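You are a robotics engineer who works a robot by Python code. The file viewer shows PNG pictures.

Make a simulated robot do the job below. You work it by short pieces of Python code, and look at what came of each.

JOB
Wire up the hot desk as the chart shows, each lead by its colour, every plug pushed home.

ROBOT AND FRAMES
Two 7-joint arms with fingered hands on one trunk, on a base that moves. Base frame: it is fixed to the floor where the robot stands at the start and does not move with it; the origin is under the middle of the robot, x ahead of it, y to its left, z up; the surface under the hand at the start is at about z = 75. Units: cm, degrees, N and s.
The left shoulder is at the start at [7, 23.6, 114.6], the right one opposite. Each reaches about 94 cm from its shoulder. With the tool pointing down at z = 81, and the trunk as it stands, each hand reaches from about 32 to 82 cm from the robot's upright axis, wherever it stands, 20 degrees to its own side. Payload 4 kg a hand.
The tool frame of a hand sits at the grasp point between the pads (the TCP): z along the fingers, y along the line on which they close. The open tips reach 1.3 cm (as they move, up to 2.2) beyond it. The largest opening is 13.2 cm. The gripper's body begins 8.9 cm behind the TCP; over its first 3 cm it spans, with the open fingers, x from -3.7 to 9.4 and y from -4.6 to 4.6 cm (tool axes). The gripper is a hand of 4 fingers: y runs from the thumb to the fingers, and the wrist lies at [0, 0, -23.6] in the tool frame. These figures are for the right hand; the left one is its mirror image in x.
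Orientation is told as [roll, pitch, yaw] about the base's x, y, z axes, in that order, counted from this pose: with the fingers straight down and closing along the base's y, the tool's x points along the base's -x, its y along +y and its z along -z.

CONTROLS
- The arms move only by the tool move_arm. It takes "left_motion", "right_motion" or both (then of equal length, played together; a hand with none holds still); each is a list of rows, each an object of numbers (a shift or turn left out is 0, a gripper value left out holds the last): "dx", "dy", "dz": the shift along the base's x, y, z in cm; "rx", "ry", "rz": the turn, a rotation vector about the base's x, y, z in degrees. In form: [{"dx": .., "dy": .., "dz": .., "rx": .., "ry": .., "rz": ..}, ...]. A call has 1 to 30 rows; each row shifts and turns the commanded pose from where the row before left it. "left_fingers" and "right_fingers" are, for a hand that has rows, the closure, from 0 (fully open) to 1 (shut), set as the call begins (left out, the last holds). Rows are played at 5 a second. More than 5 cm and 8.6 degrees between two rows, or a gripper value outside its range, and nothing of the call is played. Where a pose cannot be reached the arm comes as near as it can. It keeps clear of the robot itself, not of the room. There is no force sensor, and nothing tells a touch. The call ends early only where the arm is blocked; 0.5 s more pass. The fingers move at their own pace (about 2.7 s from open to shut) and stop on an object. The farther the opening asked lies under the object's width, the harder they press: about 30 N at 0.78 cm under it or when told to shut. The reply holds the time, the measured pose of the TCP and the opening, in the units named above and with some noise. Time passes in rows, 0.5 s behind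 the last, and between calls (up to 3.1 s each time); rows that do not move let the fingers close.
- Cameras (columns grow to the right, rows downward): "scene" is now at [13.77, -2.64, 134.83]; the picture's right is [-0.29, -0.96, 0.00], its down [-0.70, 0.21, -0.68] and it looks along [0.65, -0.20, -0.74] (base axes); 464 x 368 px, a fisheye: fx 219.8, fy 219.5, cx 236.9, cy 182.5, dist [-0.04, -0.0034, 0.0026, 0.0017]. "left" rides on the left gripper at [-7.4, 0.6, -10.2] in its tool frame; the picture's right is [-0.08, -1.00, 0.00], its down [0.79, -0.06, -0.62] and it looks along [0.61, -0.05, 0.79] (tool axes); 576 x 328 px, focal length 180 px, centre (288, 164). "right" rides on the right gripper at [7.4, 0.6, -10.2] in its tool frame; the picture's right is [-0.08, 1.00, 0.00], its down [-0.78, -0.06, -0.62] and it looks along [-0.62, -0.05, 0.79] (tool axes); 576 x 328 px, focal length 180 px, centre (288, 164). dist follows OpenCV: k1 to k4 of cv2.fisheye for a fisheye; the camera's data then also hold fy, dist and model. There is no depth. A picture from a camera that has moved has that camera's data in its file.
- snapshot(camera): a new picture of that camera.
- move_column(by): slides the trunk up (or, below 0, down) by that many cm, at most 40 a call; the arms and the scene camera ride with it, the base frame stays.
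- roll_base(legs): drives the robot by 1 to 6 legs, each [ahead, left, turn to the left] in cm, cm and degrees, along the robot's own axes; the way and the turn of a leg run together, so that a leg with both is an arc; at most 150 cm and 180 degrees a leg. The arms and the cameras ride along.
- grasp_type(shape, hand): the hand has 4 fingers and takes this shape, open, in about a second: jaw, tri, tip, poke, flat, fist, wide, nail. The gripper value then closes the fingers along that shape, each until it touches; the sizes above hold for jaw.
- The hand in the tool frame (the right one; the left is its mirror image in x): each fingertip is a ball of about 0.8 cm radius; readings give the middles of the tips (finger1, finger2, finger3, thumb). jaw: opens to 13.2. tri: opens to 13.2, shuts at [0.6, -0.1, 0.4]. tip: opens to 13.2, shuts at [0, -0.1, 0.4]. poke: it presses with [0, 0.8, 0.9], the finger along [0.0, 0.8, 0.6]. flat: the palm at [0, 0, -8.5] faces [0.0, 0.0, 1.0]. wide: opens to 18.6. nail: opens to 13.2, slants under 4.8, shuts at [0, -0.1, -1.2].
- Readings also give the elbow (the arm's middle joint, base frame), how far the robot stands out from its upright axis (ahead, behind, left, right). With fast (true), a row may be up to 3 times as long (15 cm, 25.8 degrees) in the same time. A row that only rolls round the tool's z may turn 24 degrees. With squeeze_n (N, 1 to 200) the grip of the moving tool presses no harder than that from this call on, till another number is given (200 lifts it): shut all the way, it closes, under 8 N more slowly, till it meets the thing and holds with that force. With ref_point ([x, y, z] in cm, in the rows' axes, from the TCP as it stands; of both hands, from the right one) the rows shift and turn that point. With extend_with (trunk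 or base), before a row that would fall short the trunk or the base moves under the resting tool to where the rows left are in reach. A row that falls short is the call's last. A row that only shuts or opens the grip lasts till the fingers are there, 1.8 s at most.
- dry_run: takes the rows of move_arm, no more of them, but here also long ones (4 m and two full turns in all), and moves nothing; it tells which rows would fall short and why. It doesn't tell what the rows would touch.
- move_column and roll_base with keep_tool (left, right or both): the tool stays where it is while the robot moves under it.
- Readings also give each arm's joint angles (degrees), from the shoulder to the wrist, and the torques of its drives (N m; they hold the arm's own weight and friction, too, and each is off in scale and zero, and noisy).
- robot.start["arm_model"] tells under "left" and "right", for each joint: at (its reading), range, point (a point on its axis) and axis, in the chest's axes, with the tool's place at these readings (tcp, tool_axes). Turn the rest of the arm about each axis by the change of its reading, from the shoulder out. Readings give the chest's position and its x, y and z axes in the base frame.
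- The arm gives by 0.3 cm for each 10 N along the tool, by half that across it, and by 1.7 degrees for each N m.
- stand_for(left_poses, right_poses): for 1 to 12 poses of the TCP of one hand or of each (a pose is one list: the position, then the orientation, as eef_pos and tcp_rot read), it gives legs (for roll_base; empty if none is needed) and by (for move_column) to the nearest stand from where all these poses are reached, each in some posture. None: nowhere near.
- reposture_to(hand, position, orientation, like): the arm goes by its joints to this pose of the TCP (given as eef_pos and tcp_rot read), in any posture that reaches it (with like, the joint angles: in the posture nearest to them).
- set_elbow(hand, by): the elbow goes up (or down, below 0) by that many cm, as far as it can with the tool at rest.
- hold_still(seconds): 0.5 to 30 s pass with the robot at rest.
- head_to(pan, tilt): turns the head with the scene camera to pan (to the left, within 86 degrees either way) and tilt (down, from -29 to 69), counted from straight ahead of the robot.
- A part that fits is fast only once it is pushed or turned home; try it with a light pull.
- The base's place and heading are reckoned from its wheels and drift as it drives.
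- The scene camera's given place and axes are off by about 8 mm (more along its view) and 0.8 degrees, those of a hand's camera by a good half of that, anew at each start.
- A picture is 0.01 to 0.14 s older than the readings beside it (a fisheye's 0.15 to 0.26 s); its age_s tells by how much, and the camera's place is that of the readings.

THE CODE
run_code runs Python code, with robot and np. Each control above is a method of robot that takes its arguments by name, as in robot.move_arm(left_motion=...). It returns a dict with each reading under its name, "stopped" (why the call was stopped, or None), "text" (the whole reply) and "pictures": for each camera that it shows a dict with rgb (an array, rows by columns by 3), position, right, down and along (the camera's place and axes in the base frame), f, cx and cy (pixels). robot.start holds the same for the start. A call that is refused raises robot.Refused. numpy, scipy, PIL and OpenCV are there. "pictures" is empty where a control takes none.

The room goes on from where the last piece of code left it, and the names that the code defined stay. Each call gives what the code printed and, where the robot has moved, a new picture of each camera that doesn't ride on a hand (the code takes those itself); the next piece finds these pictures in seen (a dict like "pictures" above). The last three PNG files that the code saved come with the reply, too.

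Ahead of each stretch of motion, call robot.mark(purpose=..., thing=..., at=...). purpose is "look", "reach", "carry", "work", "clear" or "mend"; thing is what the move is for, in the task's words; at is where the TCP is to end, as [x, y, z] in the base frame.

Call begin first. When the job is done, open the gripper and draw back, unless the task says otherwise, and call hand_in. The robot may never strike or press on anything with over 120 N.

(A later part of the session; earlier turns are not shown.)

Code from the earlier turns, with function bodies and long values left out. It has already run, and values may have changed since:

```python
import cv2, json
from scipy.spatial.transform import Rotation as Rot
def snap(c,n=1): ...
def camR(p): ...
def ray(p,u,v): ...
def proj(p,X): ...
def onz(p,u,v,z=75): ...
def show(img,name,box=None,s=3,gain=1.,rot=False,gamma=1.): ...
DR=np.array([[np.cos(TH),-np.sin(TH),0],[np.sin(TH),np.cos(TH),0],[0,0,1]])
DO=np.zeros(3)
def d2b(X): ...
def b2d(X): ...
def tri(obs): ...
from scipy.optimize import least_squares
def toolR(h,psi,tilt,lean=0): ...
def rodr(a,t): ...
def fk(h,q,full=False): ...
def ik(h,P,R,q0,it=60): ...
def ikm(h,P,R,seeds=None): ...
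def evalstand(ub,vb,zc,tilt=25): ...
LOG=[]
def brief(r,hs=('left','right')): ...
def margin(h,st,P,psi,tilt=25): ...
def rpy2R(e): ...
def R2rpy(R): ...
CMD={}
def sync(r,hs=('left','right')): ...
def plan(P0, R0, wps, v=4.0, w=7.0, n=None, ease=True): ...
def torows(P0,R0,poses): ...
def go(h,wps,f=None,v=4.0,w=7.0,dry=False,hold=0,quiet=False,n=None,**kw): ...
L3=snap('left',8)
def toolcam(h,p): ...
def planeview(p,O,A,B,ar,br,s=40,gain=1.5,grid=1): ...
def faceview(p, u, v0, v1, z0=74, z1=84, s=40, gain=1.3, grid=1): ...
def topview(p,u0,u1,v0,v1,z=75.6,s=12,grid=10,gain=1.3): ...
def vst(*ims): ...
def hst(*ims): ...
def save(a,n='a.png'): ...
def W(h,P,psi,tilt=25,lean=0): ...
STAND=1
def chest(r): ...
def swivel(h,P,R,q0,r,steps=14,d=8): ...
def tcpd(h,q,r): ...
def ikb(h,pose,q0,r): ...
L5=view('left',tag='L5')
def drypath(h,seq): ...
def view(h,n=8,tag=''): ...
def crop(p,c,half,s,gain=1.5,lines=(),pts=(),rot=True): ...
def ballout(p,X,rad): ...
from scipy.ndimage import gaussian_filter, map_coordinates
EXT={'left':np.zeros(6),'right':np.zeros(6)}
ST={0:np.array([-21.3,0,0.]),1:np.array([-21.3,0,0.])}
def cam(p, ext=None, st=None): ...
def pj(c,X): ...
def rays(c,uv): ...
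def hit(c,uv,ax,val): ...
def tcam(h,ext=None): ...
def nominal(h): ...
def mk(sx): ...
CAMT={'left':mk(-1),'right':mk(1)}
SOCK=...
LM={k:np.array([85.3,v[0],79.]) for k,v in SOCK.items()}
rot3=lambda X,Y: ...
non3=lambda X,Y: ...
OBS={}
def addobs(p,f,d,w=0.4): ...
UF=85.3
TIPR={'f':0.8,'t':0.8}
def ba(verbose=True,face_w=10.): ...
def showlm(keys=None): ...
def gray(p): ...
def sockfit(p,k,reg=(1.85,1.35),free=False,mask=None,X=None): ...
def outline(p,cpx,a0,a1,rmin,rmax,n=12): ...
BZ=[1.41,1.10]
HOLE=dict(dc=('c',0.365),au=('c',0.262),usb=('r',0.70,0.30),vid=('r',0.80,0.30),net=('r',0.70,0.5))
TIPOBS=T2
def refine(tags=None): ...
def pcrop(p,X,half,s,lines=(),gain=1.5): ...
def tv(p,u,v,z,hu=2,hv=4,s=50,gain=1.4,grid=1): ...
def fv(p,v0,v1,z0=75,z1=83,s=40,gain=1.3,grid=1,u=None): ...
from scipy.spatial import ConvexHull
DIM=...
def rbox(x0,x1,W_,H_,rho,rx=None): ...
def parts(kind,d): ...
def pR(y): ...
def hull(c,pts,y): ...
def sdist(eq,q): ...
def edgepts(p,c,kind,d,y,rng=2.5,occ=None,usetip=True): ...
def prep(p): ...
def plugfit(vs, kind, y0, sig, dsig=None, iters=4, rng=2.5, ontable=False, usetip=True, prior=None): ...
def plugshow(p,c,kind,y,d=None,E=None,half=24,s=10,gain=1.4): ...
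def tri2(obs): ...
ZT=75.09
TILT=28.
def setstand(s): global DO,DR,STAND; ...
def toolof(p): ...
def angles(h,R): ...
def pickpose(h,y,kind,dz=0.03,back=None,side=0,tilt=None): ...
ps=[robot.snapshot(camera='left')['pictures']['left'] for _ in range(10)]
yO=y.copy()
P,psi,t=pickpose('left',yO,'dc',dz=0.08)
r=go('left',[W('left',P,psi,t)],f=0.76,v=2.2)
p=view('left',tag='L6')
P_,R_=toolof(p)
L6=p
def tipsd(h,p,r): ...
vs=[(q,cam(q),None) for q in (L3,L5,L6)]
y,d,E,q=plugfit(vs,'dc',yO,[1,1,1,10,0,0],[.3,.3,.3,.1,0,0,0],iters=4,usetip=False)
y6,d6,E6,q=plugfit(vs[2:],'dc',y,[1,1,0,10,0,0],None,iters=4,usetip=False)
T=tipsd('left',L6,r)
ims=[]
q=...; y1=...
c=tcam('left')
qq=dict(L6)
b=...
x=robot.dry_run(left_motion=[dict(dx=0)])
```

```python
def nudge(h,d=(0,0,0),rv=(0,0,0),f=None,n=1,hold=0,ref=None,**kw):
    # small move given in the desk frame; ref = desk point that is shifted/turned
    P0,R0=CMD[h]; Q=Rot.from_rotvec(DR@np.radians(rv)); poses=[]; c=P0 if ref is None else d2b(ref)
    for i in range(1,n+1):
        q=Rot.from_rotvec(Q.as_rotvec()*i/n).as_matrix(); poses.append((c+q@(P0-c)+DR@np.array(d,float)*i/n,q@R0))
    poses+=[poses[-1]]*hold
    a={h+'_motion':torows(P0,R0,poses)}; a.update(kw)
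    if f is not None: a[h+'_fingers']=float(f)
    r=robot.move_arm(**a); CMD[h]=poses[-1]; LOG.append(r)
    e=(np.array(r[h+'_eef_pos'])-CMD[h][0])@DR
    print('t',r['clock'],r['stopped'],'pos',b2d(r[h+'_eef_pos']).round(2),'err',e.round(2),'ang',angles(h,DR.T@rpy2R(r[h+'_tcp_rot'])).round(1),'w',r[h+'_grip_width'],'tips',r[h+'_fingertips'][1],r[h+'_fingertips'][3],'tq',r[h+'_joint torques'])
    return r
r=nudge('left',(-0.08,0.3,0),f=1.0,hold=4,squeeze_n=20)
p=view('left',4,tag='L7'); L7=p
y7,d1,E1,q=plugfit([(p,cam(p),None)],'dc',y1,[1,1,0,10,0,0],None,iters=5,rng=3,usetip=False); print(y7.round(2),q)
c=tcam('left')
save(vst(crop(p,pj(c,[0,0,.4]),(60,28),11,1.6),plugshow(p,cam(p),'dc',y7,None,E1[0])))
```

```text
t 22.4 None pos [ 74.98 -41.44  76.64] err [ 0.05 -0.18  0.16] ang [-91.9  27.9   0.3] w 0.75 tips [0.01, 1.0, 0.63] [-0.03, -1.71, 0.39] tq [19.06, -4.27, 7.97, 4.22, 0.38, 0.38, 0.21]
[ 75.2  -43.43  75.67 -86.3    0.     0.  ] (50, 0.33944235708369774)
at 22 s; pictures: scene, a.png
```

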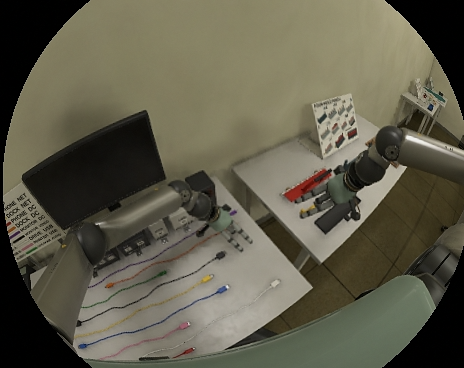

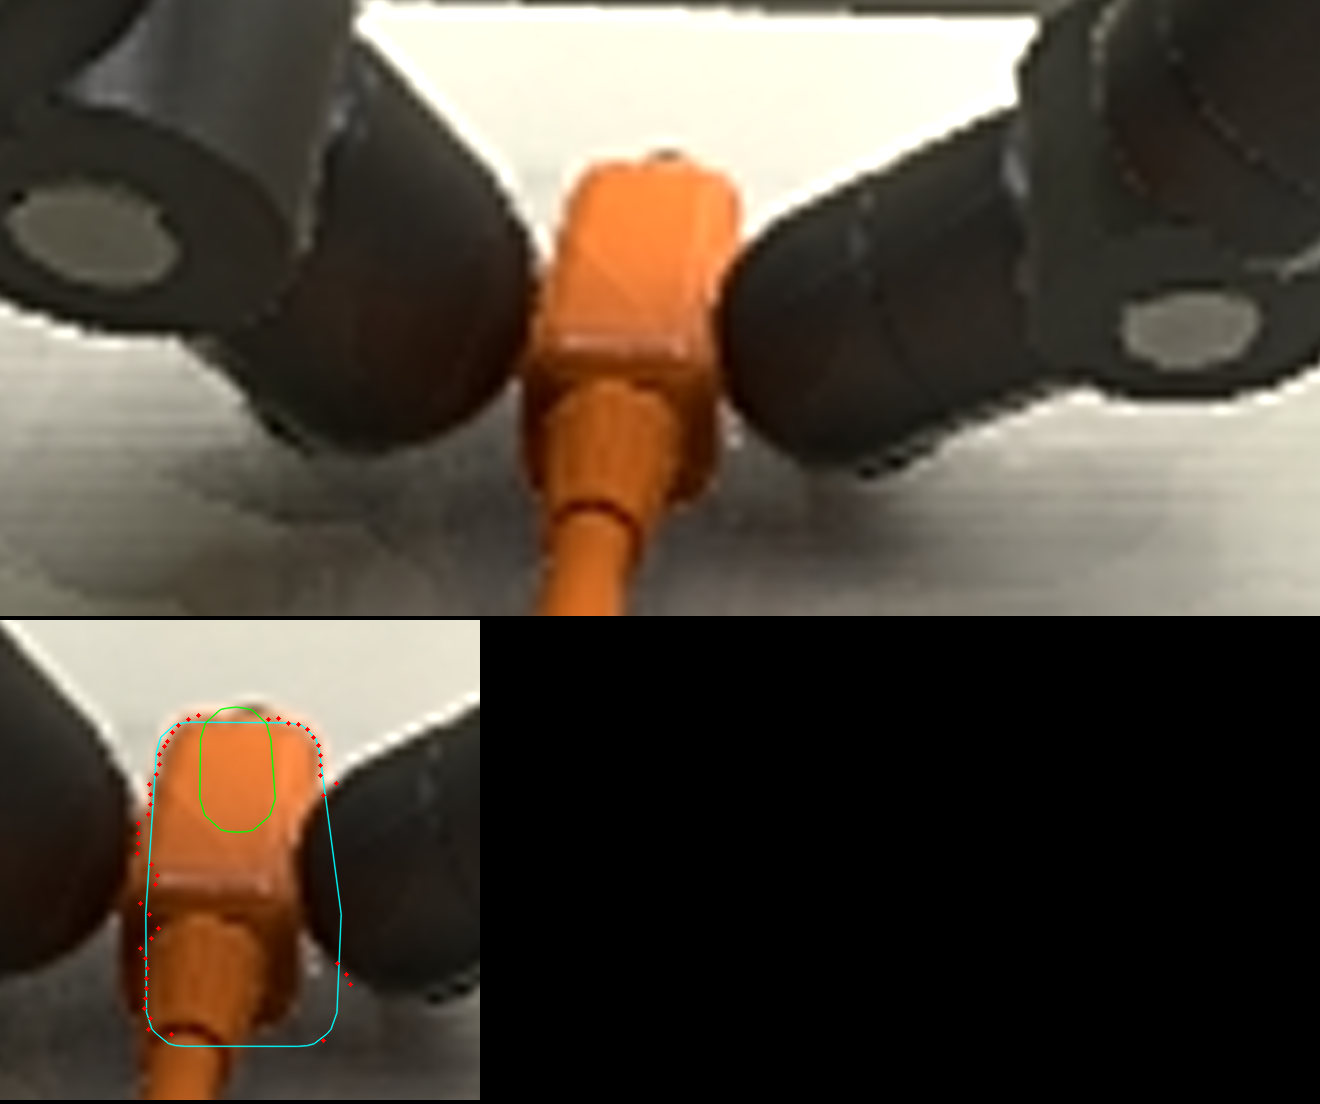

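```python
for k in DIM: DIM[k]=list(DIM[k][:7])+[1.2,0.42,0.27]
def parts(kind,d):
    L,W_,H_,rho,tl,tw,th,rl,r0,r1=d; t=np.linspace(0,2*np.pi,20,endpoint=False); ring=lambda x,r_: np.c_[np.full(20,x),r_*np.cos(t),r_*np.sin(t)]
    body=rbox(-L,0,W_,H_,abs(rho)+1e-3,min(abs(rho),0.1)+1e-3)
    tip=rbox(-0.3,tl,tw,th,tw/2-1e-3,0.15) if kind in('dc','au') else rbox(-0.1,tl,tw,th,0.05)
    return body,tip,np.r_[ring(-L,r0),ring(-L-rl,r1)],np.r_[ring(-L-rl,.24),ring(-L-rl-1.5,.4)]
def edgepts(p,c,kind,d,y,rng=2.5,occ=None,usetip=True):
    HH=[hull(c,x,y) for x in parts(kind,d)]; out=[]
    for pi in ([0,1,2] if usetip else [0,2]):
        poly,eq=HH[pi]
        cl=np.vstack([poly,poly[:1]]); s=np.r_[0,np.cumsum(np.linalg.norm(np.diff(cl,axis=0),axis=1))]
        t=np.arange(0,s[-1],1.0); q=np.c_[np.interp(t,s,cl[:,0]),np.interp(t,s,cl[:,1])]
        n=eq[(q@eq[:,:2].T+eq[:,2]).argmax(1),:2]
        ok=(q[:,0]>4)&(q[:,0]<571)&(q[:,1]>4)&(q[:,1]<323)
        for pj_ in range(4):
            if pj_!=pi: ok&=sdist(HH[pj_][1],q+n*.7)>(0.3 if pj_==1 else 0.9)
        if occ is not None: ok&=~occ(q+n*1.)&~occ(q)
        tt=np.arange(-rng,rng+.01,.1)
        if not ok.any(): continue
        xy=q[ok][:,None]+tt[None,:,None]*n[ok][:,None]
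        PR=np.stack([map_coordinates(p['_sp'][k],[xy[...,1],xy[...,0]],order=3,prefilter=False,mode='nearest') for k in range(3)],-1)
        G=np.linalg.norm(np.gradient(PR,axis=1),axis=2)*10
        for a,m,g in zip(q[ok],n[ok],G):
            i=(g*np.exp(-(tt/rng)**2*0.7)).argmax()
            if 1<i<len(tt)-2 and g[i]>11:
                w=np.clip(g-0.5*g[i],0,None)*(abs(tt-tt[i])<0.9); out.append((*(a+(w@tt/w.sum())*m),pi))
    return np.array(out).reshape(-1,3)
def plugfit(vs,kind,y0,sig,dsig=None,iters=4,rng=2.5,usetip=False,prior=None):
    d0=np.array(DIM[kind],float); y0=np.array(y0,float); x=np.r_[y0,d0]; sg=np.r_[sig,dsig if dsig is not None else np.zeros(10)]; fr=sg>0
    xp=x.copy()
    if prior is not None: xp[:6]=prior
    for it in range(iters):
        E=[]
        for p,c,occ in vs: prep(p); E.append(edgepts(p,c,kind,x[6:],x[:6],rng if it<iters-2 else 1.6,occ,usetip))
        def f(z,raw=False):
            xx=x.copy(); xx[fr]=z; res=[]; PP=parts(kind,xx[6:])
            for (p,c,occ),e in zip(vs,E):
                for pi in (0,1,2):
                    q=e[e[:,2]==pi,:2]
                    if len(q): res.append(sdist(hull(c,PP[pi],xx[:6])[1],q)/(0.3 if pi==0 else 0.5))
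            if raw: return np.concatenate(res)
            return np.concatenate(res+[np.repeat((z-xp[fr])/sg[fr]/2,16)])
        s=least_squares(f,x[fr],loss='cauchy',x_scale=np.r_[.1,.1,.1,2,2,2,np.full(10,.1)][fr]); x[fr]=s.x
    rr=f(s.x,True)
    return x[:6],x[6:],E,(len(rr),round(float(np.median(abs(rr))*0.3),3))
def plugshow(p,c,kind,y,d=None,E=None,half=26,s=9,gain=1.4,extra=()):
    d=DIM[kind] if d is None else d; ls=list(extra)
    for x,col in zip(parts(kind,d)[:3],[(0,255,255),(0,255,0),(255,255,0)]):
        h=hull(c,x,y)[0]; ls.append((np.vstack([h,h[:1]]),col))
    return crop(p,pj(c,pR(y)@[-1.7,0,0]+y[:3]),half,s,gain,ls,[(q[:2],(255,0,0)) for q in (E if E is not None else [])])
def fingerocc(h,tips,grow=0.13):
    c=tcam(h); F,T=np.array(tips[1],float),np.array(tips[3],float); eqs=[]
    sph=np.array([[np.cos(a)*np.cos(b),np.sin(a)*np.cos(b),np.sin(b)] for a in np.linspace(0,6.28,16) for b in np.linspace(-1.5,1.5,9)])
    for C,r_,dr in [(F,0.79,[0,1.9,-1.3]),(T,0.97,[0,-1.3,-1.6])]:
        uv=pj(c,np.r_[C+sph*(r_+grow),C+dr+sph*(r_+grow)]); eqs.append(ConvexHull(uv).equations)
    return lambda q: (sdist(eqs[0],q)<0)|(sdist(eqs[1],q)<0)
HUE=dict(orange=(12,7),purple=(138,14),red=(1,6),green=(62,18),blue=(112,12),yellow=(24,7),pink=(169,9))
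def colmask(p,col):
    hsv=cv2.cvtColor(np.clip(p['rgb'],0,255).astype(np.uint8),cv2.COLOR_RGB2HSV).astype(int)
    if col=='black': return hsv[...,2]<55
    if col=='white': return (hsv[...,2]>np.percentile(hsv[...,2],90))
    h0,dh=HUE[col]; d=abs((hsv[...,0]-h0+90)%180-90)
    return (d<=dh)&(hsv[...,1]>(70 if col=='pink' else 105))&(hsv[...,2]>22)
def coarse(p,c,kind,col,y,da=1.,dl=1.,dy=12,occ=None):
    # search along/sideways/yaw for best overlap with the colour mask
    m=colmask(p,col).astype(np.float32); PP=parts(kind,DIM[kind]); best=None; y=np.array(y,float)
    c0=pj(c,y[:3]+pR(y)@[-1.7,0,0]); R_=60; x0,y0=int(c0[0])-R_,int(c0[1])-R_
    M=cv2.getRectSubPix(m,(2*R_+1,2*R_+1),(x0+R_,y0+R_))*2-1
    if occ is not None:
        g=np.stack(np.meshgrid(x0+np.arange(2*R_+1),y0+np.arange(2*R_+1)),-1).reshape(-1,2); M[occ(g).reshape(M.shape)]=0
    pts=[PP[0][::3],PP[2][::2]]
    def sc(z):
        yy=y.copy(); yy[3]+=z[2]; yy[:3]=y[:3]+pR(y)@[z[0]-1.5,z[1],0]+pR(yy)@[1.5,0,0]; a=np.zeros(M.shape,np.uint8); R=pR(yy)
        for x in pts: cv2.fillConvexPoly(a,cv2.convexHull(np.round((pj(c,x@R.T+yy[:3])-[x0,y0])*16).astype(np.int32)),1,8,4)
        return float((a*M).sum()),yy
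    z=np.zeros(3); st=np.array([da,dl,dy])/3
    for lv in range(3):
        g=np.arange(-3,4) if lv==0 else np.arange(-2,3)
        z=max((z+st*[i,j,k] for i in g for j in g for k in g),key=lambda w:sc(w)[0]); st=st/2.5
    return sc(z)[1]
y6,d6,E6,q=plugfit([(L6,cam(L6),None)],'dc',[74.82,-43.88,75.67,-91.7,0,0],[1,1,0,10,0,0],[.1,.1,.1,.1,0,0,0,.3,.1,.1],iters=6,rng=3); print(y6.round(2),d6.round(2),q)
y5,d5,E5,q=plugfit([(L5,cam(L5),None)],'dc',[74.94,-43.97,75.67,-91.7,0,0],[1,1,0,10,0,0],[.1,.1,.1,.1,0,0,0,.3,.1,.1],iters=6,rng=3); print(y5.round(2),d5.round(2),q)
oc=fingerocc('left',r['left_fingertips'])
y7=coarse(L7,cam(L7),'dc','orange',y6,occ=oc); print(y7.round(2))
y7,d7,E7,q=plugfit([(L7,cam(L7),oc)],'dc',y7,[1,1,0,10,0,5],None,iters=5); print(y7.round(2),q)
save(hst(plugshow(L5,cam(L5),'dc',y5,d5,E5[0]),plugshow(L6,cam(L6),'dc',y6,d6,E6[0]),plugshow(L7,cam(L7),'dc',y7,d7,E7[0])))
print([toolof(x)[0].round(2) for x in (L6,L7)])
```

```text
[ 74.82 -43.71  75.67 -91.91   0.     0.  ] [2.49 1.16 1.13 0.28 1.05 0.55 0.55 1.17 0.42 0.25] (83, 0.135)
[ 74.94 -43.95  75.67 -91.76   0.     0.  ] [2.55 1.16 1.19 0.25 1.05 0.55 0.55 1.2  0.42 0.27] (77, 0.088)
[ 75.16 -43.52  75.67 -91.91   0.     0.  ]
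[ 75.1  -43.7   75.67 -93.25   0.    -0.64] (40, 0.307)
[array([ 74.93, -41.82,  76.48]), array([ 75.06, -41.34,  76.53])]
at 22 s; pictures: a.png
```

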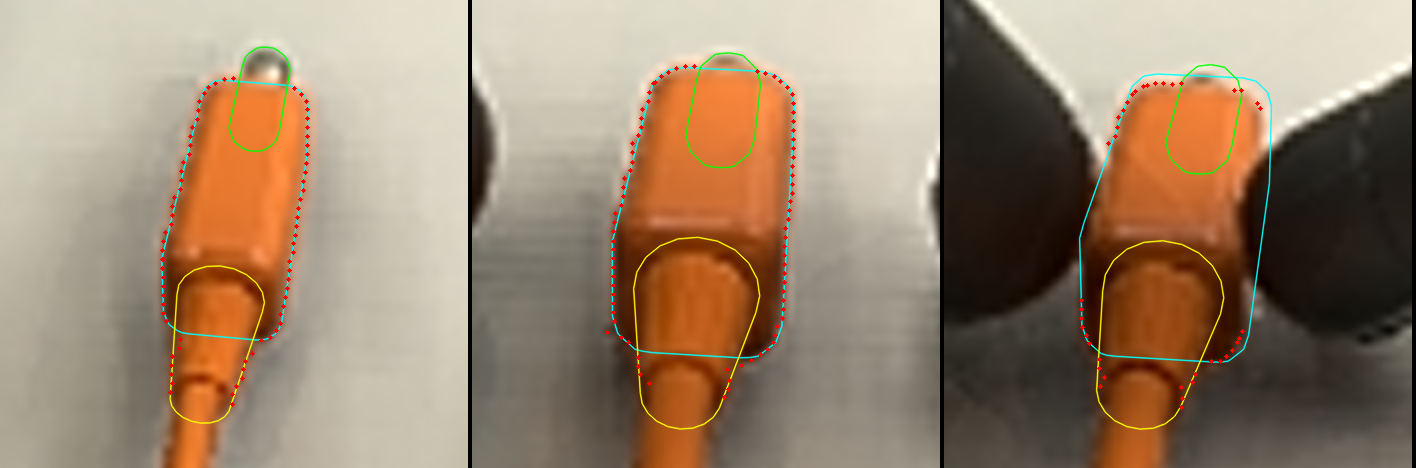

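```python
DIM['dc']=[2.56,1.17,1.17,0.26,1.0,0.55,0.55,1.2,0.38,0.25]
# 'grip frame' G: origin at the TCP, level axes (forward,left,up) when the tool has its nominal tilt
def gcam(h,tilt=None):
    Rt=toolR(h,0,TILT if tilt is None else tilt); C,R=tcam(h); return Rt@C,Rt@R
def d2g(p,y):
    P_,R_=toolof(p); G=R_@toolR(p['h'],0,TILT).T; e=Rot.from_matrix(G.T@pR(y)).as_euler('xyz',degrees=True)
    return np.r_[G.T@(y[:3]-P_),e[::-1]]
g7=d2g(L7,y7); print('table-based',g7.round(2))
gA,_,EA,q=plugfit([(L7,gcam('left'),oc)],'dc',g7,[1,1,.5,10,0,5],None,iters=6); print('scale-based',gA.round(2),q)
robot.mark(purpose='carry',thing='orange lead to DOCK DC',at=list(d2b([83,24,80])))
P0=b2d(CMD['left'][0])
r=go('left',[W('left',P0+[0,0.5,3],-92,TILT)],v=1.5)
L8=view('left',4,tag='L8'); oc=fingerocc('left',r['left_fingertips']); print(r['left_fingertips'])
gB,_,EB,q=plugfit([(L8,gcam('left'),oc)],'dc',gA,[1,1,.5,10,10,5],None,iters=6); print('lifted',gB.round(2),q)
c=gcam('left')
save(vst(hst(plugshow(L7,c,'dc',gA,None,EA[0]),plugshow(L8,c,'dc',gB,None,EB[0])),hst(*[crop(x,pj(c,[0,0,-.5]),26,9,1.5) for x in (L7,L8)])))
```

```text
table-based [ 2.36  0.12 -0.86 -1.41 -0.01 -0.91]
scale-based [ 2.66  0.2  -1.08 -0.87 -0.01 -0.87] (41, 0.133)
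t 23.5 stopped None base [19.04, -22.35, -37.9] chest [19.09, -22.96, 128.43]
  left pos(desk) [ 74.75 -40.78  79.17] rot [0.0, 27.8, 68.0] w 0.86 q [63.2, 9.1, -86.9, 69.9, -51.3, -14.2, -25.7]
  rows 4 err(desk) [-0.18 -0.02 -0.31] 0.21
[[-2.33, 8.37, 0.27], [0.05, 0.93, 0.51], [2.29, 8.91, -0.11], [-0.04, -1.53, 0.35]]
lifted [ 2.58  0.28 -0.95  0.65 -1.7   1.41] (33, 0.112)
at 24 s; pictures: scene, a.png
```

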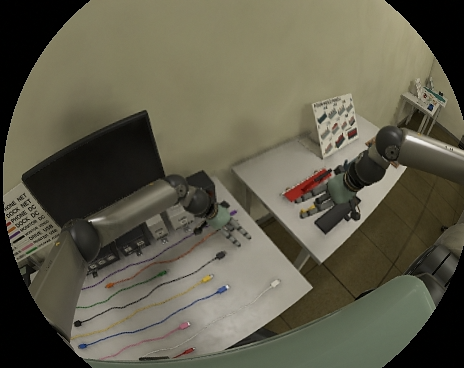

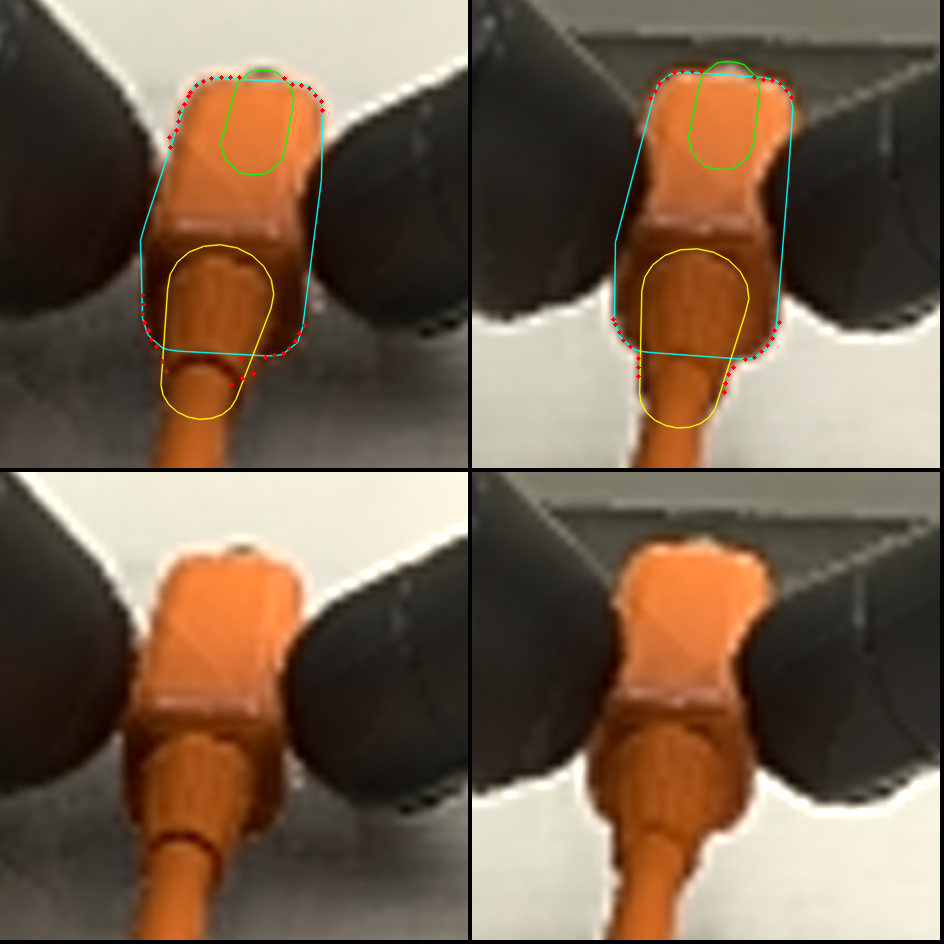

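```python
for x in LOG[-3:]: print(x['clock'],x['left_fingertips'],x['left_grip_width'])
print(toolof(L8)[0].round(2),b2d(CMD['left'][0]).round(2))
save(vst(*[crop(x,(287.5,163.5),(288,164),2,1.5) for x in (L7,L8)]))
```

```text
21.0 [[-2.31, 10.13, -1.15], [-0.08, 2.4, 0.46], [2.26, 10.1, -1.14], [0.0, -2.47, 0.27]] 3.13
22.4 [[-2.31, 10.13, -1.15], [0.01, 1.0, 0.63], [2.26, 10.1, -1.14], [-0.03, -1.71, 0.39]] 0.75
23.5 [[-2.33, 8.37, 0.27], [0.05, 0.93, 0.51], [2.29, 8.91, -0.11], [-0.04, -1.53, 0.35]] 0.86
[ 74.89 -40.71  79.28] [ 74.94 -40.76  79.48]
at 24 s; pictures: a.png
```

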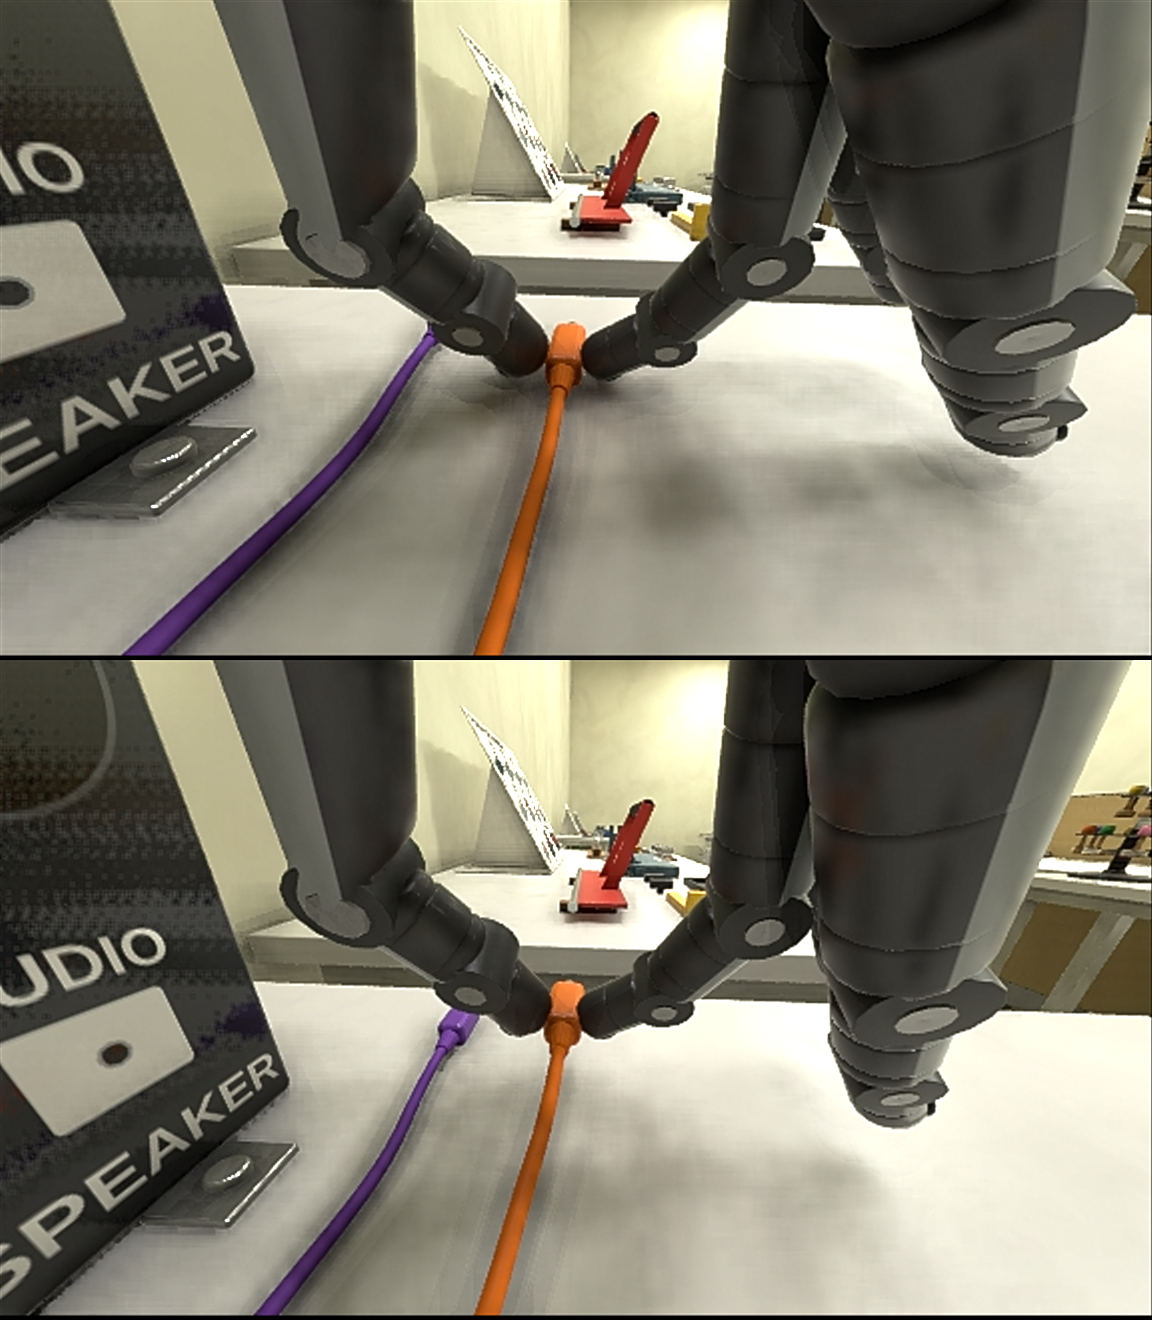

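```python
wp=[W('left',[72.5,-33,85],-70,TILT),W('left',[68.5,-8,86.5],-25,TILT),W('left',[69.5,15,83.5],-4,TILT),W('left',[74,23.8,80.6],0,TILT)]
drypath('left',wp+[W('left',[83,24,80],0,TILT)])
r=go('left',wp)
print(r['left_fingertips'])
L9=view('left',4,tag='L9'); show(L9,'a.png',None,3,1.3,rot=True)
```

```text
every row is in reach
t 28.3 stopped None base [19.04, -22.35, -37.9] chest [19.08, -22.62, 128.35]
  left pos(desk) [74.   23.79 80.26] rot [-0.2, 28.0, 159.8] w 0.78 q [52.7, 97.0, -105.2, 123.0, -12.6, -34.5, 19.6]
  rows 20 err(desk) [ 0.   -0.01 -0.34] 0.19
[[-2.39, 8.63, 0.05], [0.05, 0.93, 0.51], [2.23, 7.97, 0.39], [-0.04, -1.53, 0.35]]
at 29 s; pictures: scene, a.png
```

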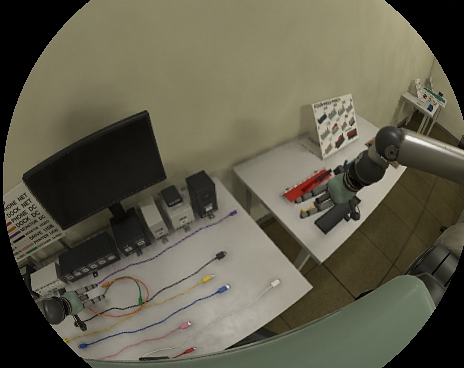

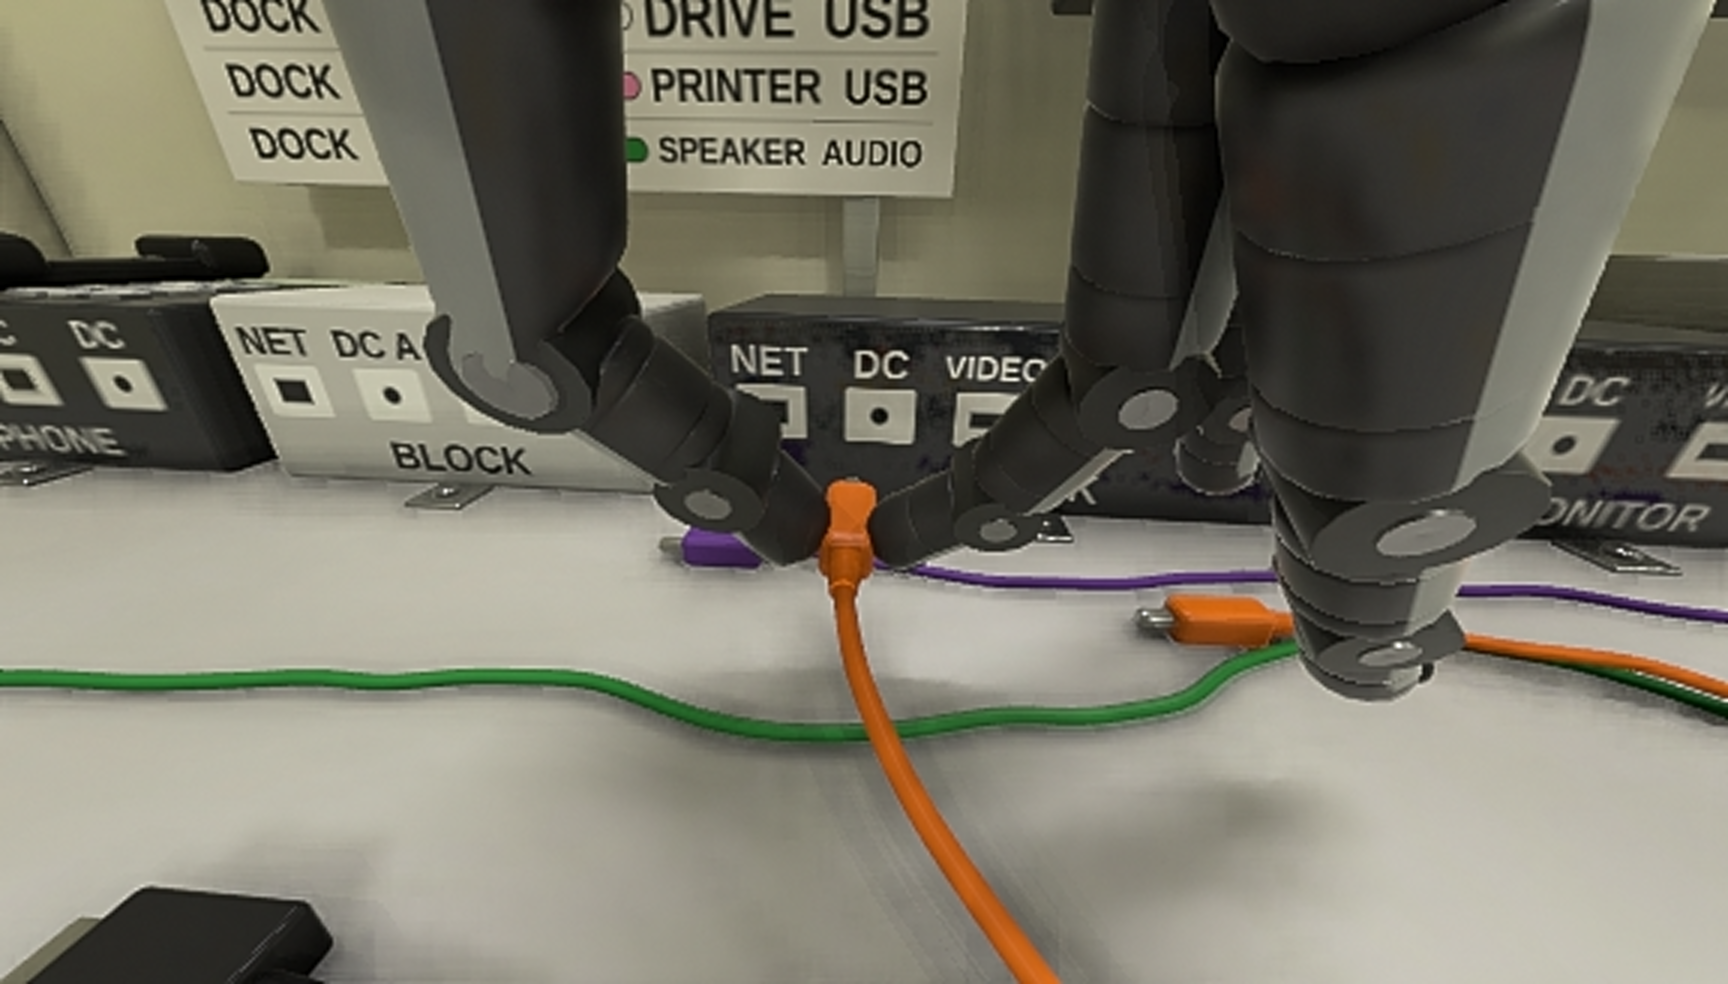

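```python
import inspect
def ba(verbose=True,face_w=30.,sp=0.08,sr=0.07,quiet_views=True):
    keys=sorted({k for (_,k) in OBS}); stands=sorted(ST)
    x0=np.r_[EXT['left'],EXT['right'],np.concatenate([ST[s] for s in stands]),np.concatenate([LM[k] for k in keys]),TIPR['f'],TIPR['t']]
    byv={}
    for (t,k),(p,uv,w) in OBS.items(): byv.setdefault(t,[p,[],[],[]]); byv[t][1].append(keys.index(k)); byv[t][2].append(uv); byv[t][3].append(w)
    nv=len(byv); x0=np.r_[x0,np.zeros(6*nv)]
    def un(x):
        ext={'left':x[:6],'right':x[6:12]}; st={s:x[12+3*i:15+3*i] for i,s in enumerate(stands)}; o=12+3*len(stands)
        return ext,st,x[o:o+3*len(keys)].reshape(-1,3),x[o+3*len(keys):o+3*len(keys)+2],x[o+3*len(keys)+2:].reshape(-1,6)
    face=[i for i,k in enumerate(keys) if k in SOCK or k in('cone',)]; sk=[i for i,k in enumerate(keys) if k in SOCK]
    def f(x,rep=False):
        ext,st,X,tr,dv=un(x); res=[]
        for j,(t,(p,idx,uv,w)) in enumerate(byv.items()):
            c=cam(p,ext,st); c=(c[0]+dv[j,3:],c[1]@cv2.Rodrigues(np.radians(dv[j,:3]))[0])
            e=pj(c,X[idx])-np.array(uv); res.append((e/np.array(w)[:,None]).ravel())
            if rep and not quiet_views: print(t,len(idx),'rms',np.sqrt((e**2).mean()).round(2),'max',keys[idx[np.abs(e).max(1).argmax()]],np.abs(e).max().round(2),'dv',dv[j].round(2))
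        res.append((dv/np.array([sr]*3+[sp]*3)).ravel())
        for h in ext: res.append(ext[h]/np.array([.5,.5,.5,.4,.4,1.]))
        res.append((X[face,0]-UF)*face_w); res.append([(X[keys.index('moDC'),1]+2)*100]); res.append((X[sk,2]-X[sk,2].mean())*50)
        for h,C,kind,uv in TIPOBS:
            c=tcam(h,ext); d=rays(c,uv); d/=np.linalg.norm(d,axis=1)[:,None]
            e=np.linalg.norm(np.cross(d,np.array(C)-c[0]),axis=1)-tr[0 if kind=='f' else 1]
            res.append(e/0.06/np.sqrt(len(e)/3))
        res.append((tr-[0.8,0.97])/0.06)
        return np.concatenate(res)
    s=least_squares(f,x0,loss='soft_l1',f_scale=2.)
    ext,st,X,tr,dv=un(s.x); EXT.update({k:v.copy() for k,v in ext.items()}); ST.update({k:v.copy() for k,v in st.items()}); LM.update({k:X[i].copy() for i,k in enumerate(keys)}); TIPR['f'],TIPR['t']=tr
    sd=np.sqrt(np.diag(np.linalg.pinv(s.jac.T@s.jac)))
    if verbose:
        f(s.x,True)
        print('EXT L',EXT['left'].round(2),'+-',sd[:6].round(2)); print('EXT R',EXT['right'].round(2),'+-',sd[6:12].round(2)); print({k:v.round(2).tolist() for k,v in ST.items()},np.round(tr,2),'zs',X[sk,2].mean().round(3))
    setstand(STAND)
    return s
def addsock(p,keys,w=0.12,**kw):
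    for k in keys:
        uv,x,co,sd=sockfit(p,k,**kw)
        if np.abs(x).max()>0.15:
            uv,x2,co,sd=sockfit(p,k,X=LM[k]+[0,*x],**kw); x=x+x2
        print(' ',k,x.round(2),co[:3].round(0),round(sd,1)); OBS[(p['tag'],k)]=(p,uv,w)
addsock(L9,['phDC','blNET','blA','dkDC']); addsock(L9,['moDC'],reg=(1.0,1.3),w=0.2)
addsock(L7,[]); addsock(L8,['speaker'],w=0.2); addsock(L6,['speaker'],w=0.25) if pj(cam(L6),LM['speaker'])[0]<565 else None
s=ba(quiet_views=False)
oc=fingerocc('left',r['left_fingertips']); c=gcam('left')
gC,_,EC,q=plugfit([(L9,c,oc)],'dc',gB,[1,1,.5,10,10,5],None,iters=6); print('now',gC.round(2),q)
save(hst(plugshow(L9,c,'dc',gC,None,EC[0]),crop(L9,pj(c,[0,0,-.5]),26,9,1.5)))
```

```text
phDC [-0.32  0.05] [ 132.  -95. -104.] 8.2
  blNET [-0.26  0.06] [ 148.  -29. -117.] 6.2
  blA [-0.23  0.06] [ 145.  -26. -117.] 4.4
  dkDC [-0.11  0.08] [117. -86. -99.] 8.7
  moDC [-0.13  0.08] [109. -61. -77.] 10.0
  speaker [ 0.1  -0.05] [109. -73. -75.] 9.2
L3 13 rms 0.42 max prBL 1.19 dv [ 0.01  0.01  0.02  0.02 -0.03 -0.01]
L4 9 rms 0.46 max spBR 1.28 dv [-0.02 -0.    0.    0.    0.02  0.03]
L5 4 rms 0.2 max spbFL 0.34 dv [ 0.01  0.   -0.02 -0.01  0.05 -0.07]
L1 14 rms 0.02 max blB 0.05 dv [ 0.   -0.02 -0.02 -0.   -0.02  0.01]
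R0 10 rms 0.03 max drive 0.06 dv [ 0.    0.   -0.01 -0.02  0.01  0.03]
R2 9 rms 0.42 max spBR 1.49 dv [-0.01 -0.01  0.    0.03  0.    0.01]
R3 1 rms 0.0 max printer 0.0 dv [ 0.    0.   -0.   -0.01  0.   -0.  ]
L9 5 rms 0.01 max moDC 0.01 dv [ 0.    0.01  0.01  0.01  0.   -0.02]
L8 1 rms 0.01 max speaker 0.01 dv [-0.   -0.01  0.01 -0.01 -0.04  0.03]
EXT L [-0.    0.19  0.58 -0.15  0.01  1.62] +- [0.12 0.12 0.06 0.05 0.04 0.07]
EXT R [-0.29 -0.39 -0.54 -0.53  0.12 -0.42] +- [0.17 0.14 0.12 0.06 0.07 0.12]
{0: [-20.72, -0.35, -2.34], 1: [-20.18, -0.56, -2.67]} [0.79 0.97] zs 79.189
now [ 2.53  0.34 -0.89  2.45 -3.46  2.72] (36, 0.167)
at 29 s; pictures: a.png
```

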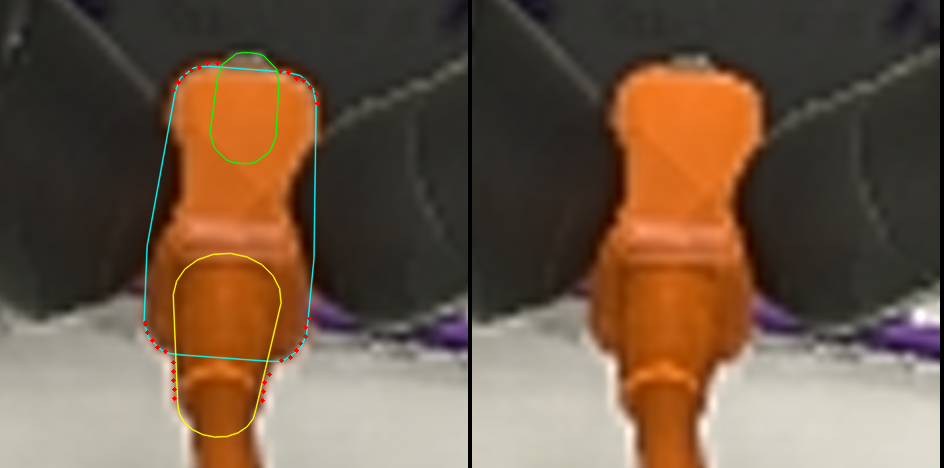

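```python
def bezelpts(p,k,x,scale=True):
    pass
def locate(p,keys,sp=0.08,sr=0.06,mask=None,verbose=True):
    c0=cam(p); uvs=[]; ws=[]; Xs=[]
    for k in keys:
        reg=(1.85,1.35)
        if isinstance(k,tuple): k,reg=k
        uv,x,co,sd=sockfit(p,k,reg=reg,mask=mask)
        if np.abs(x).max()>0.1: uv,x2,co,sd=sockfit(p,k,reg=reg,mask=mask,X=LM[k]+[0,*x]); x=x+x2
        if verbose: print('  ',k,x.round(2),co[:3].round(0),round(sd,1))
        uvs.append(uv); Xs.append(LM[k]); ws.append(0.08 if not ws else 0.2)
    mkc=lambda z:(c0[0]+z[3:],c0[1]@cv2.Rodrigues(np.radians(z[:3]))[0])
    s=least_squares(lambda z:np.r_[((pj(mkc(z),Xs)-uvs)/np.array(ws)[:,None]).ravel(),z[:3]/sr,z[3:]/sp],np.zeros(6),loss='soft_l1')
    if verbose: print('   correction',s.x.round(2))
    return mkc(s.x)
def g2d(h,c,g):
    Cg,Rg=gcam(h); G=c[1]@Rg.T; e=Rot.from_matrix(G@pR(g)).as_euler('xyz',degrees=True)
    return np.r_[c[0]+G@(g[:3]-Cg),e[::-1]]
def relsock(y,k,kind):
    tip=y[:3]+pR(y)@[DIM[kind][4],0,0]
    print('   front-socket',(y[:3]-LM[k]).round(2),'tip-socket',(tip-LM[k]).round(2),'yaw/pitch/roll',y[3:].round(1)); return tip
def approach(h,y,k,kind,gap,off=(0,0),rot=(1,1,0),n=None,**kw):
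    # bring the plug's tip to 'gap' short of the face, on the axis
    tip=y[:3]+pR(y)@[DIM[kind][4],0,0]; y2=y.copy(); y2[3:]*=1-np.array(rot)
    rv=np.degrees(Rot.from_matrix(pR(y2)@pR(y).T).as_rotvec()); d=LM[k]+[-gap,off[0],off[1]]-tip
    P0,R0=CMD[h]; Q=Rot.from_rotvec(DR@np.radians(rv)).as_matrix(); c=d2b(tip)
    return (c+Q@(P0-c)+DR@d,Q@R0)
c9=locate(L9,['dkDC','blA','blNET','phDC']); y9=g2d('left',c9,gC); tip=relsock(y9,'dkDC','dc')
tg=approach('left',y9,'dkDC','dc',2.2,rot=(1,.8,0)); print(b2d(tg[0]).round(2),angles('left',DR.T@tg[1]))
r=go('left',[tg],v=1.8,squeeze_n=200); print(r['left_fingertips'])
L10=view('left',4,tag='L10'); oc=fingerocc('left',r['left_fingertips'])
gD,_,ED,q=plugfit([(L10,c,oc)],'dc',gC,[1,1,.5,10,10,5],None,iters=6); print('now',gD.round(2),q)
save(hst(plugshow(L10,c,'dc',gD,None,ED[0],half=40,s=8),crop(L10,pj(c,[1,0,0]),(60,40),8,1.5)))
```

```text
dkDC [-0.01  0.02] [ 118.  -86. -100.] 8.8
   blA [-0.01  0.01] [ 145.  -26. -118.] 4.4
   blNET [-0.    0.01] [ 148.  -29. -118.] 5.9
   phDC [-0.    0.01] [ 132.  -95. -105.] 8.2
   correction [ 0.    0.    0.01  0.    0.01 -0.02]
   front-socket [-8.87  0.35  0.3 ] tip-socket [-7.87  0.39  0.36] yaw/pitch/roll [ 2.6 -3.4  2.8]
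[79.66 23.58 80.41] [-2.48949063 25.25779316 -0.11931205]
t 30.5 stopped None base [19.04, -22.35, -37.9] chest [19.09, -22.62, 128.35]
  left pos(desk) [79.64 23.5  80.23] rot [0.1, 25.4, 157.3] w 0.74 q [56.3, 91.3, -98.7, 114.0, -25.8, -27.2, 23.4]
  rows 5 err(desk) [-0.02 -0.08 -0.18] 0.16
[[-2.28, 8.96, -0.18], [0.05, 0.93, 0.51], [2.23, 7.97, 0.39], [-0.04, -1.53, 0.35]]
now [ 2.59  0.37 -0.94  2.67 -2.89  2.55] (35, 0.141)
at 32 s; pictures: scene, a.png
```

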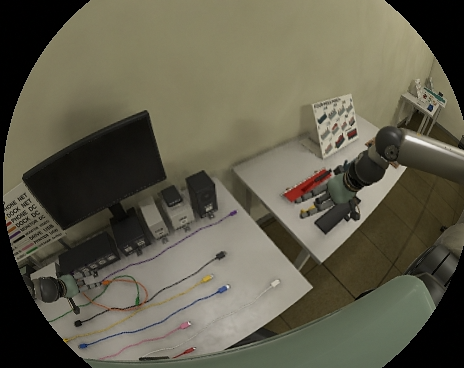

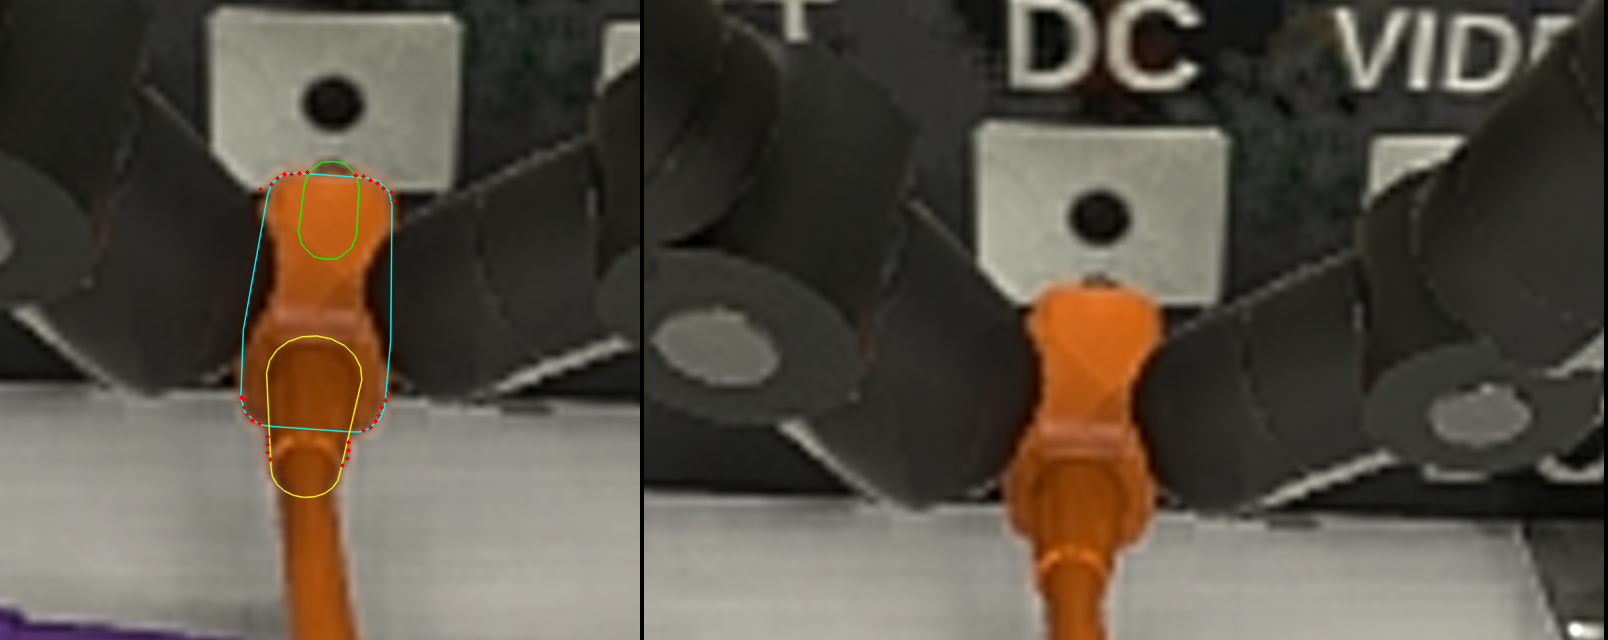

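```python
_G=np.stack(np.meshgrid(np.arange(576.),np.arange(328.)),-1)
def handmask(h,tips,kind=None,g=None):
    m=np.zeros((328,576),np.uint8); c=tcam(h); F,T=np.array(tips[1],float),np.array(tips[3],float)
    sph=np.array([[np.cos(a)*np.cos(b),np.sin(a)*np.cos(b),np.sin(b)] for a in np.linspace(0,6.28,16) for b in np.linspace(-1.5,1.5,9)])
    def fill(uv): cv2.fillConvexPoly(m,cv2.convexHull(np.round(uv*16).astype(np.int32)),1,8,4)
    for C,r_,dr,dr2 in [(F,0.8,[0,1.6,-1.3],[0,3.6,-4.3]),(T,0.98,[0,-1.2,-1.6],[0,-3.0,-4.3])]:
        fill(pj(c,np.r_[C+sph*(r_+.12),C+dr+sph*(r_+.22)])); fill(pj(c,np.r_[C+dr2+sph*(r_+.4),C+dr+sph*(r_+.22)]))
    if g is not None:
        mm=m.copy(); m[:]=0
        for x in parts(kind,DIM[kind])[:3]: fill(pj(gcam(h),x@pR(g).T+g[:3]))
        m=cv2.dilate(m,np.ones((5,5),np.uint8))|mm
    return m>0
def sock3(p,k,mask,c=None,reg=(1.85,1.38),su=0.09):
    c=cam(p) if c is None else c; X=LM[k]; kind=HOLE[SOCK[k][1]]
    cor=pj(c,[X+[0,a*(reg[0]+.4),b*(reg[1]+.4)] for a in(-1,1) for b in(-1,1)])
    x0,y0=np.maximum(np.floor(cor.min(0)).astype(int)-2,0); x1,y1=np.minimum(np.ceil(cor.max(0)).astype(int)+3,[576,328])
    S=4; xs=x0-.5+(np.arange((x1-x0)*S)+.5)/S; ys=y0-.5+(np.arange((y1-y0)*S)+.5)/S
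    D=rays(c,np.stack(np.meshgrid(xs,ys),-1)); D=D/D[...,:1]; I=gray(p)[y0:y1,x0:x1]
    e=0.3*np.linalg.norm(X-c[0])/180; sg=lambda d: np.clip(.5-d/e,0,1)
    z=np.zeros(3)
    for it in range(2):
        Pp=c[0]+z+D*(X[0]-c[0][0]-z[0])-X; cv_,cz=Pp[S//2::S,S//2::S,1],Pp[S//2::S,S//2::S,2]
        ok=(abs(cv_)<reg[0])&(abs(cz)<reg[1])&~mask[y0:y1,x0:x1]
        ds=lambda a: gaussian_filter(a,S*0.3).reshape(y1-y0,S,x1-x0,S).mean((1,3))[ok]
        def f(z,ret=False):
            Pp=c[0]+z+D*(X[0]-c[0][0]-z[0])-X; a,b=Pp[...,1],Pp[...,2]
            B=ds(sg(np.maximum(abs(a)-BZ[0],abs(b)-BZ[1]))); H=ds(sg(np.hypot(a,b)-kind[1]) if kind[0]=='c' else sg(np.maximum(abs(a)-kind[1],abs(b)-kind[2])))
            A=np.c_[np.ones(len(B)),1-B,H,cv_[ok]*B,cz[ok]*B]; co=np.linalg.lstsq(A,I[ok],rcond=None)[0]
            return (co,A@co-I[ok],H.sum()) if ret else np.r_[(A@co-I[ok])/25,np.full(16,z[0]/su/4)]
        s=least_squares(lambda x:f(x-1),z+1,diff_step=0.008,loss='soft_l1',f_scale=0.5); z=s.x-1
    co,res,hs=f(z,True); print('   sock3',k,'cam shift',z.round(2),co[:3].round(0),'res',res.std().round(1),'hole px',round(hs))
    return (c[0]+z,c[1])
m=handmask('left',r['left_fingertips'],'dc',gD)
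c10=sock3(L10,'dkDC',m,su=1); c10=sock3(L10,'dkDC',m)
y10=g2d('left',c10,gD); tip=relsock(y10,'dkDC','dc')
print('table-based alternative'); g=gD.copy(); Cg=gcam('left')[0]
for zz in (-0.86,-1.0):
    g[:3]=Cg+(gD[:3]-Cg)*(zz-Cg[2])/(gD[2]-Cg[2]); relsock(g2d('left',c10,g),'dkDC','dc')
print(toolof(L10)[0].round(2),b2d(CMD['left'][0]).round(2),Cg)
```

```text
sock3 dkDC cam shift [ 0.19  0.11 -0.01] [ 98. -73. -80.] res 6.8 hole px 46
   sock3 dkDC cam shift [0.12 0.1  0.01] [ 98. -72. -81.] res 6.9 hole px 46
   front-socket [-3.05 -0.08  0.04] tip-socket [-2.05 -0.07  0.04] yaw/pitch/roll [ 0.2 -0.1  2.6]
table-based alternative
   front-socket [-3.23 -0.09  0.13] tip-socket [-2.23 -0.08  0.14] yaw/pitch/roll [ 0.2 -0.1  2.6]
   front-socket [-2.94 -0.07 -0.02] tip-socket [-1.94 -0.07 -0.02] yaw/pitch/roll [ 0.2 -0.1  2.6]
[79.57 23.48 80.28] [79.66 23.58 80.41] [-9.81998365 -0.65226149  4.8813564 ]
at 32 s; pictures: none, as the robot has not moved
```

```python
def inhand(h,r,kind,g0,tag='',n=4,sig=(1,1,.5,10,10,5),iters=5):
    p=view(h,n,tag=tag); oc=fingerocc(h,r[h+'_fingertips'])
    g,_,E,q=plugfit([(p,gcam(h),oc)],kind,g0,list(sig),None,iters=iters); print('   in hand',g.round(2),q)
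    return p,g,E[0]
def check(h,r,kind,k,g0,name='a.png',n=4,su=0.09,sig=(1,1,.5,10,10,5)):
    p,g,E=inhand(h,r,kind,g0,n=n,sig=sig); m=handmask(h,r[h+'_fingertips'],kind,g); c=sock3(p,k,m,su=su); y=g2d(h,c,g); relsock(y,k,kind)
    bz=pj(c,LM[k]+np.array([[0,a*BZ[0],b*BZ[1]] for a,b in [(1,1),(-1,1),(-1,-1),(1,-1),(1,1)]])); hk=HOLE[kind]; t=np.linspace(0,6.283,30)
    ho=pj(c,LM[k]+(np.c_[0*t,hk[1]*np.cos(t),hk[1]*np.sin(t)] if hk[0]=='c' else np.array([[0,a*hk[1],b*hk[2]] for a,b in [(1,1),(-1,1),(-1,-1),(1,-1),(1,1)]])))
    G=gcam(h); cen=pj(G,pR(g)@[-.7,0,0]+g[:3]); ls=[(bz,(255,0,255)),(ho,(255,0,255))]
    for x,col in zip(parts(kind,DIM[kind])[:3],[(0,255,255),(0,255,0),(255,255,0)]):
        hh=hull(G,x,g)[0]; ls.append((np.vstack([hh,hh[:1]]),col))
    save(hst(crop(p,cen,(32,36),7,1.5,ls,[(q[:2],(255,0,0)) for q in E]),crop(p,cen,(45,36),7,1.5)),name)
    return p,g,y
robot.mark(purpose='work',thing='orange plug into DOCK DC',at=list(d2b([82.7,23.6,80.3])))
r=nudge('left',(1.75,0.07,-0.03),n=2,hold=1)
p,gE,yE=check('left',r,'dc','dkDC',gD); L11=p
```

```text
t 33.0 None pos [81.43 23.53 80.35] err [ 0.02 -0.12 -0.03] ang [-2.6 25.3 -0.1] w 0.74 tips [0.05, 0.93, 0.51] [-0.04, -1.53, 0.35] tq [8.55, 8.59, 8.99, 3.03, 1.27, -0.06, 0.1]
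   in hand [ 2.44  0.36 -0.88  2.64 -3.27  2.41] (33, 0.143)
   sock3 dkDC cam shift [ 0.07  0.12 -0.04] [ 87. -69. 492.] res 6.9 hole px 0
   front-socket [-1.34  0.09  0.14] tip-socket [-0.34  0.09  0.15] yaw/pitch/roll [ 0.  -0.6  2.5]
at 33 s; pictures: scene, a.png
```

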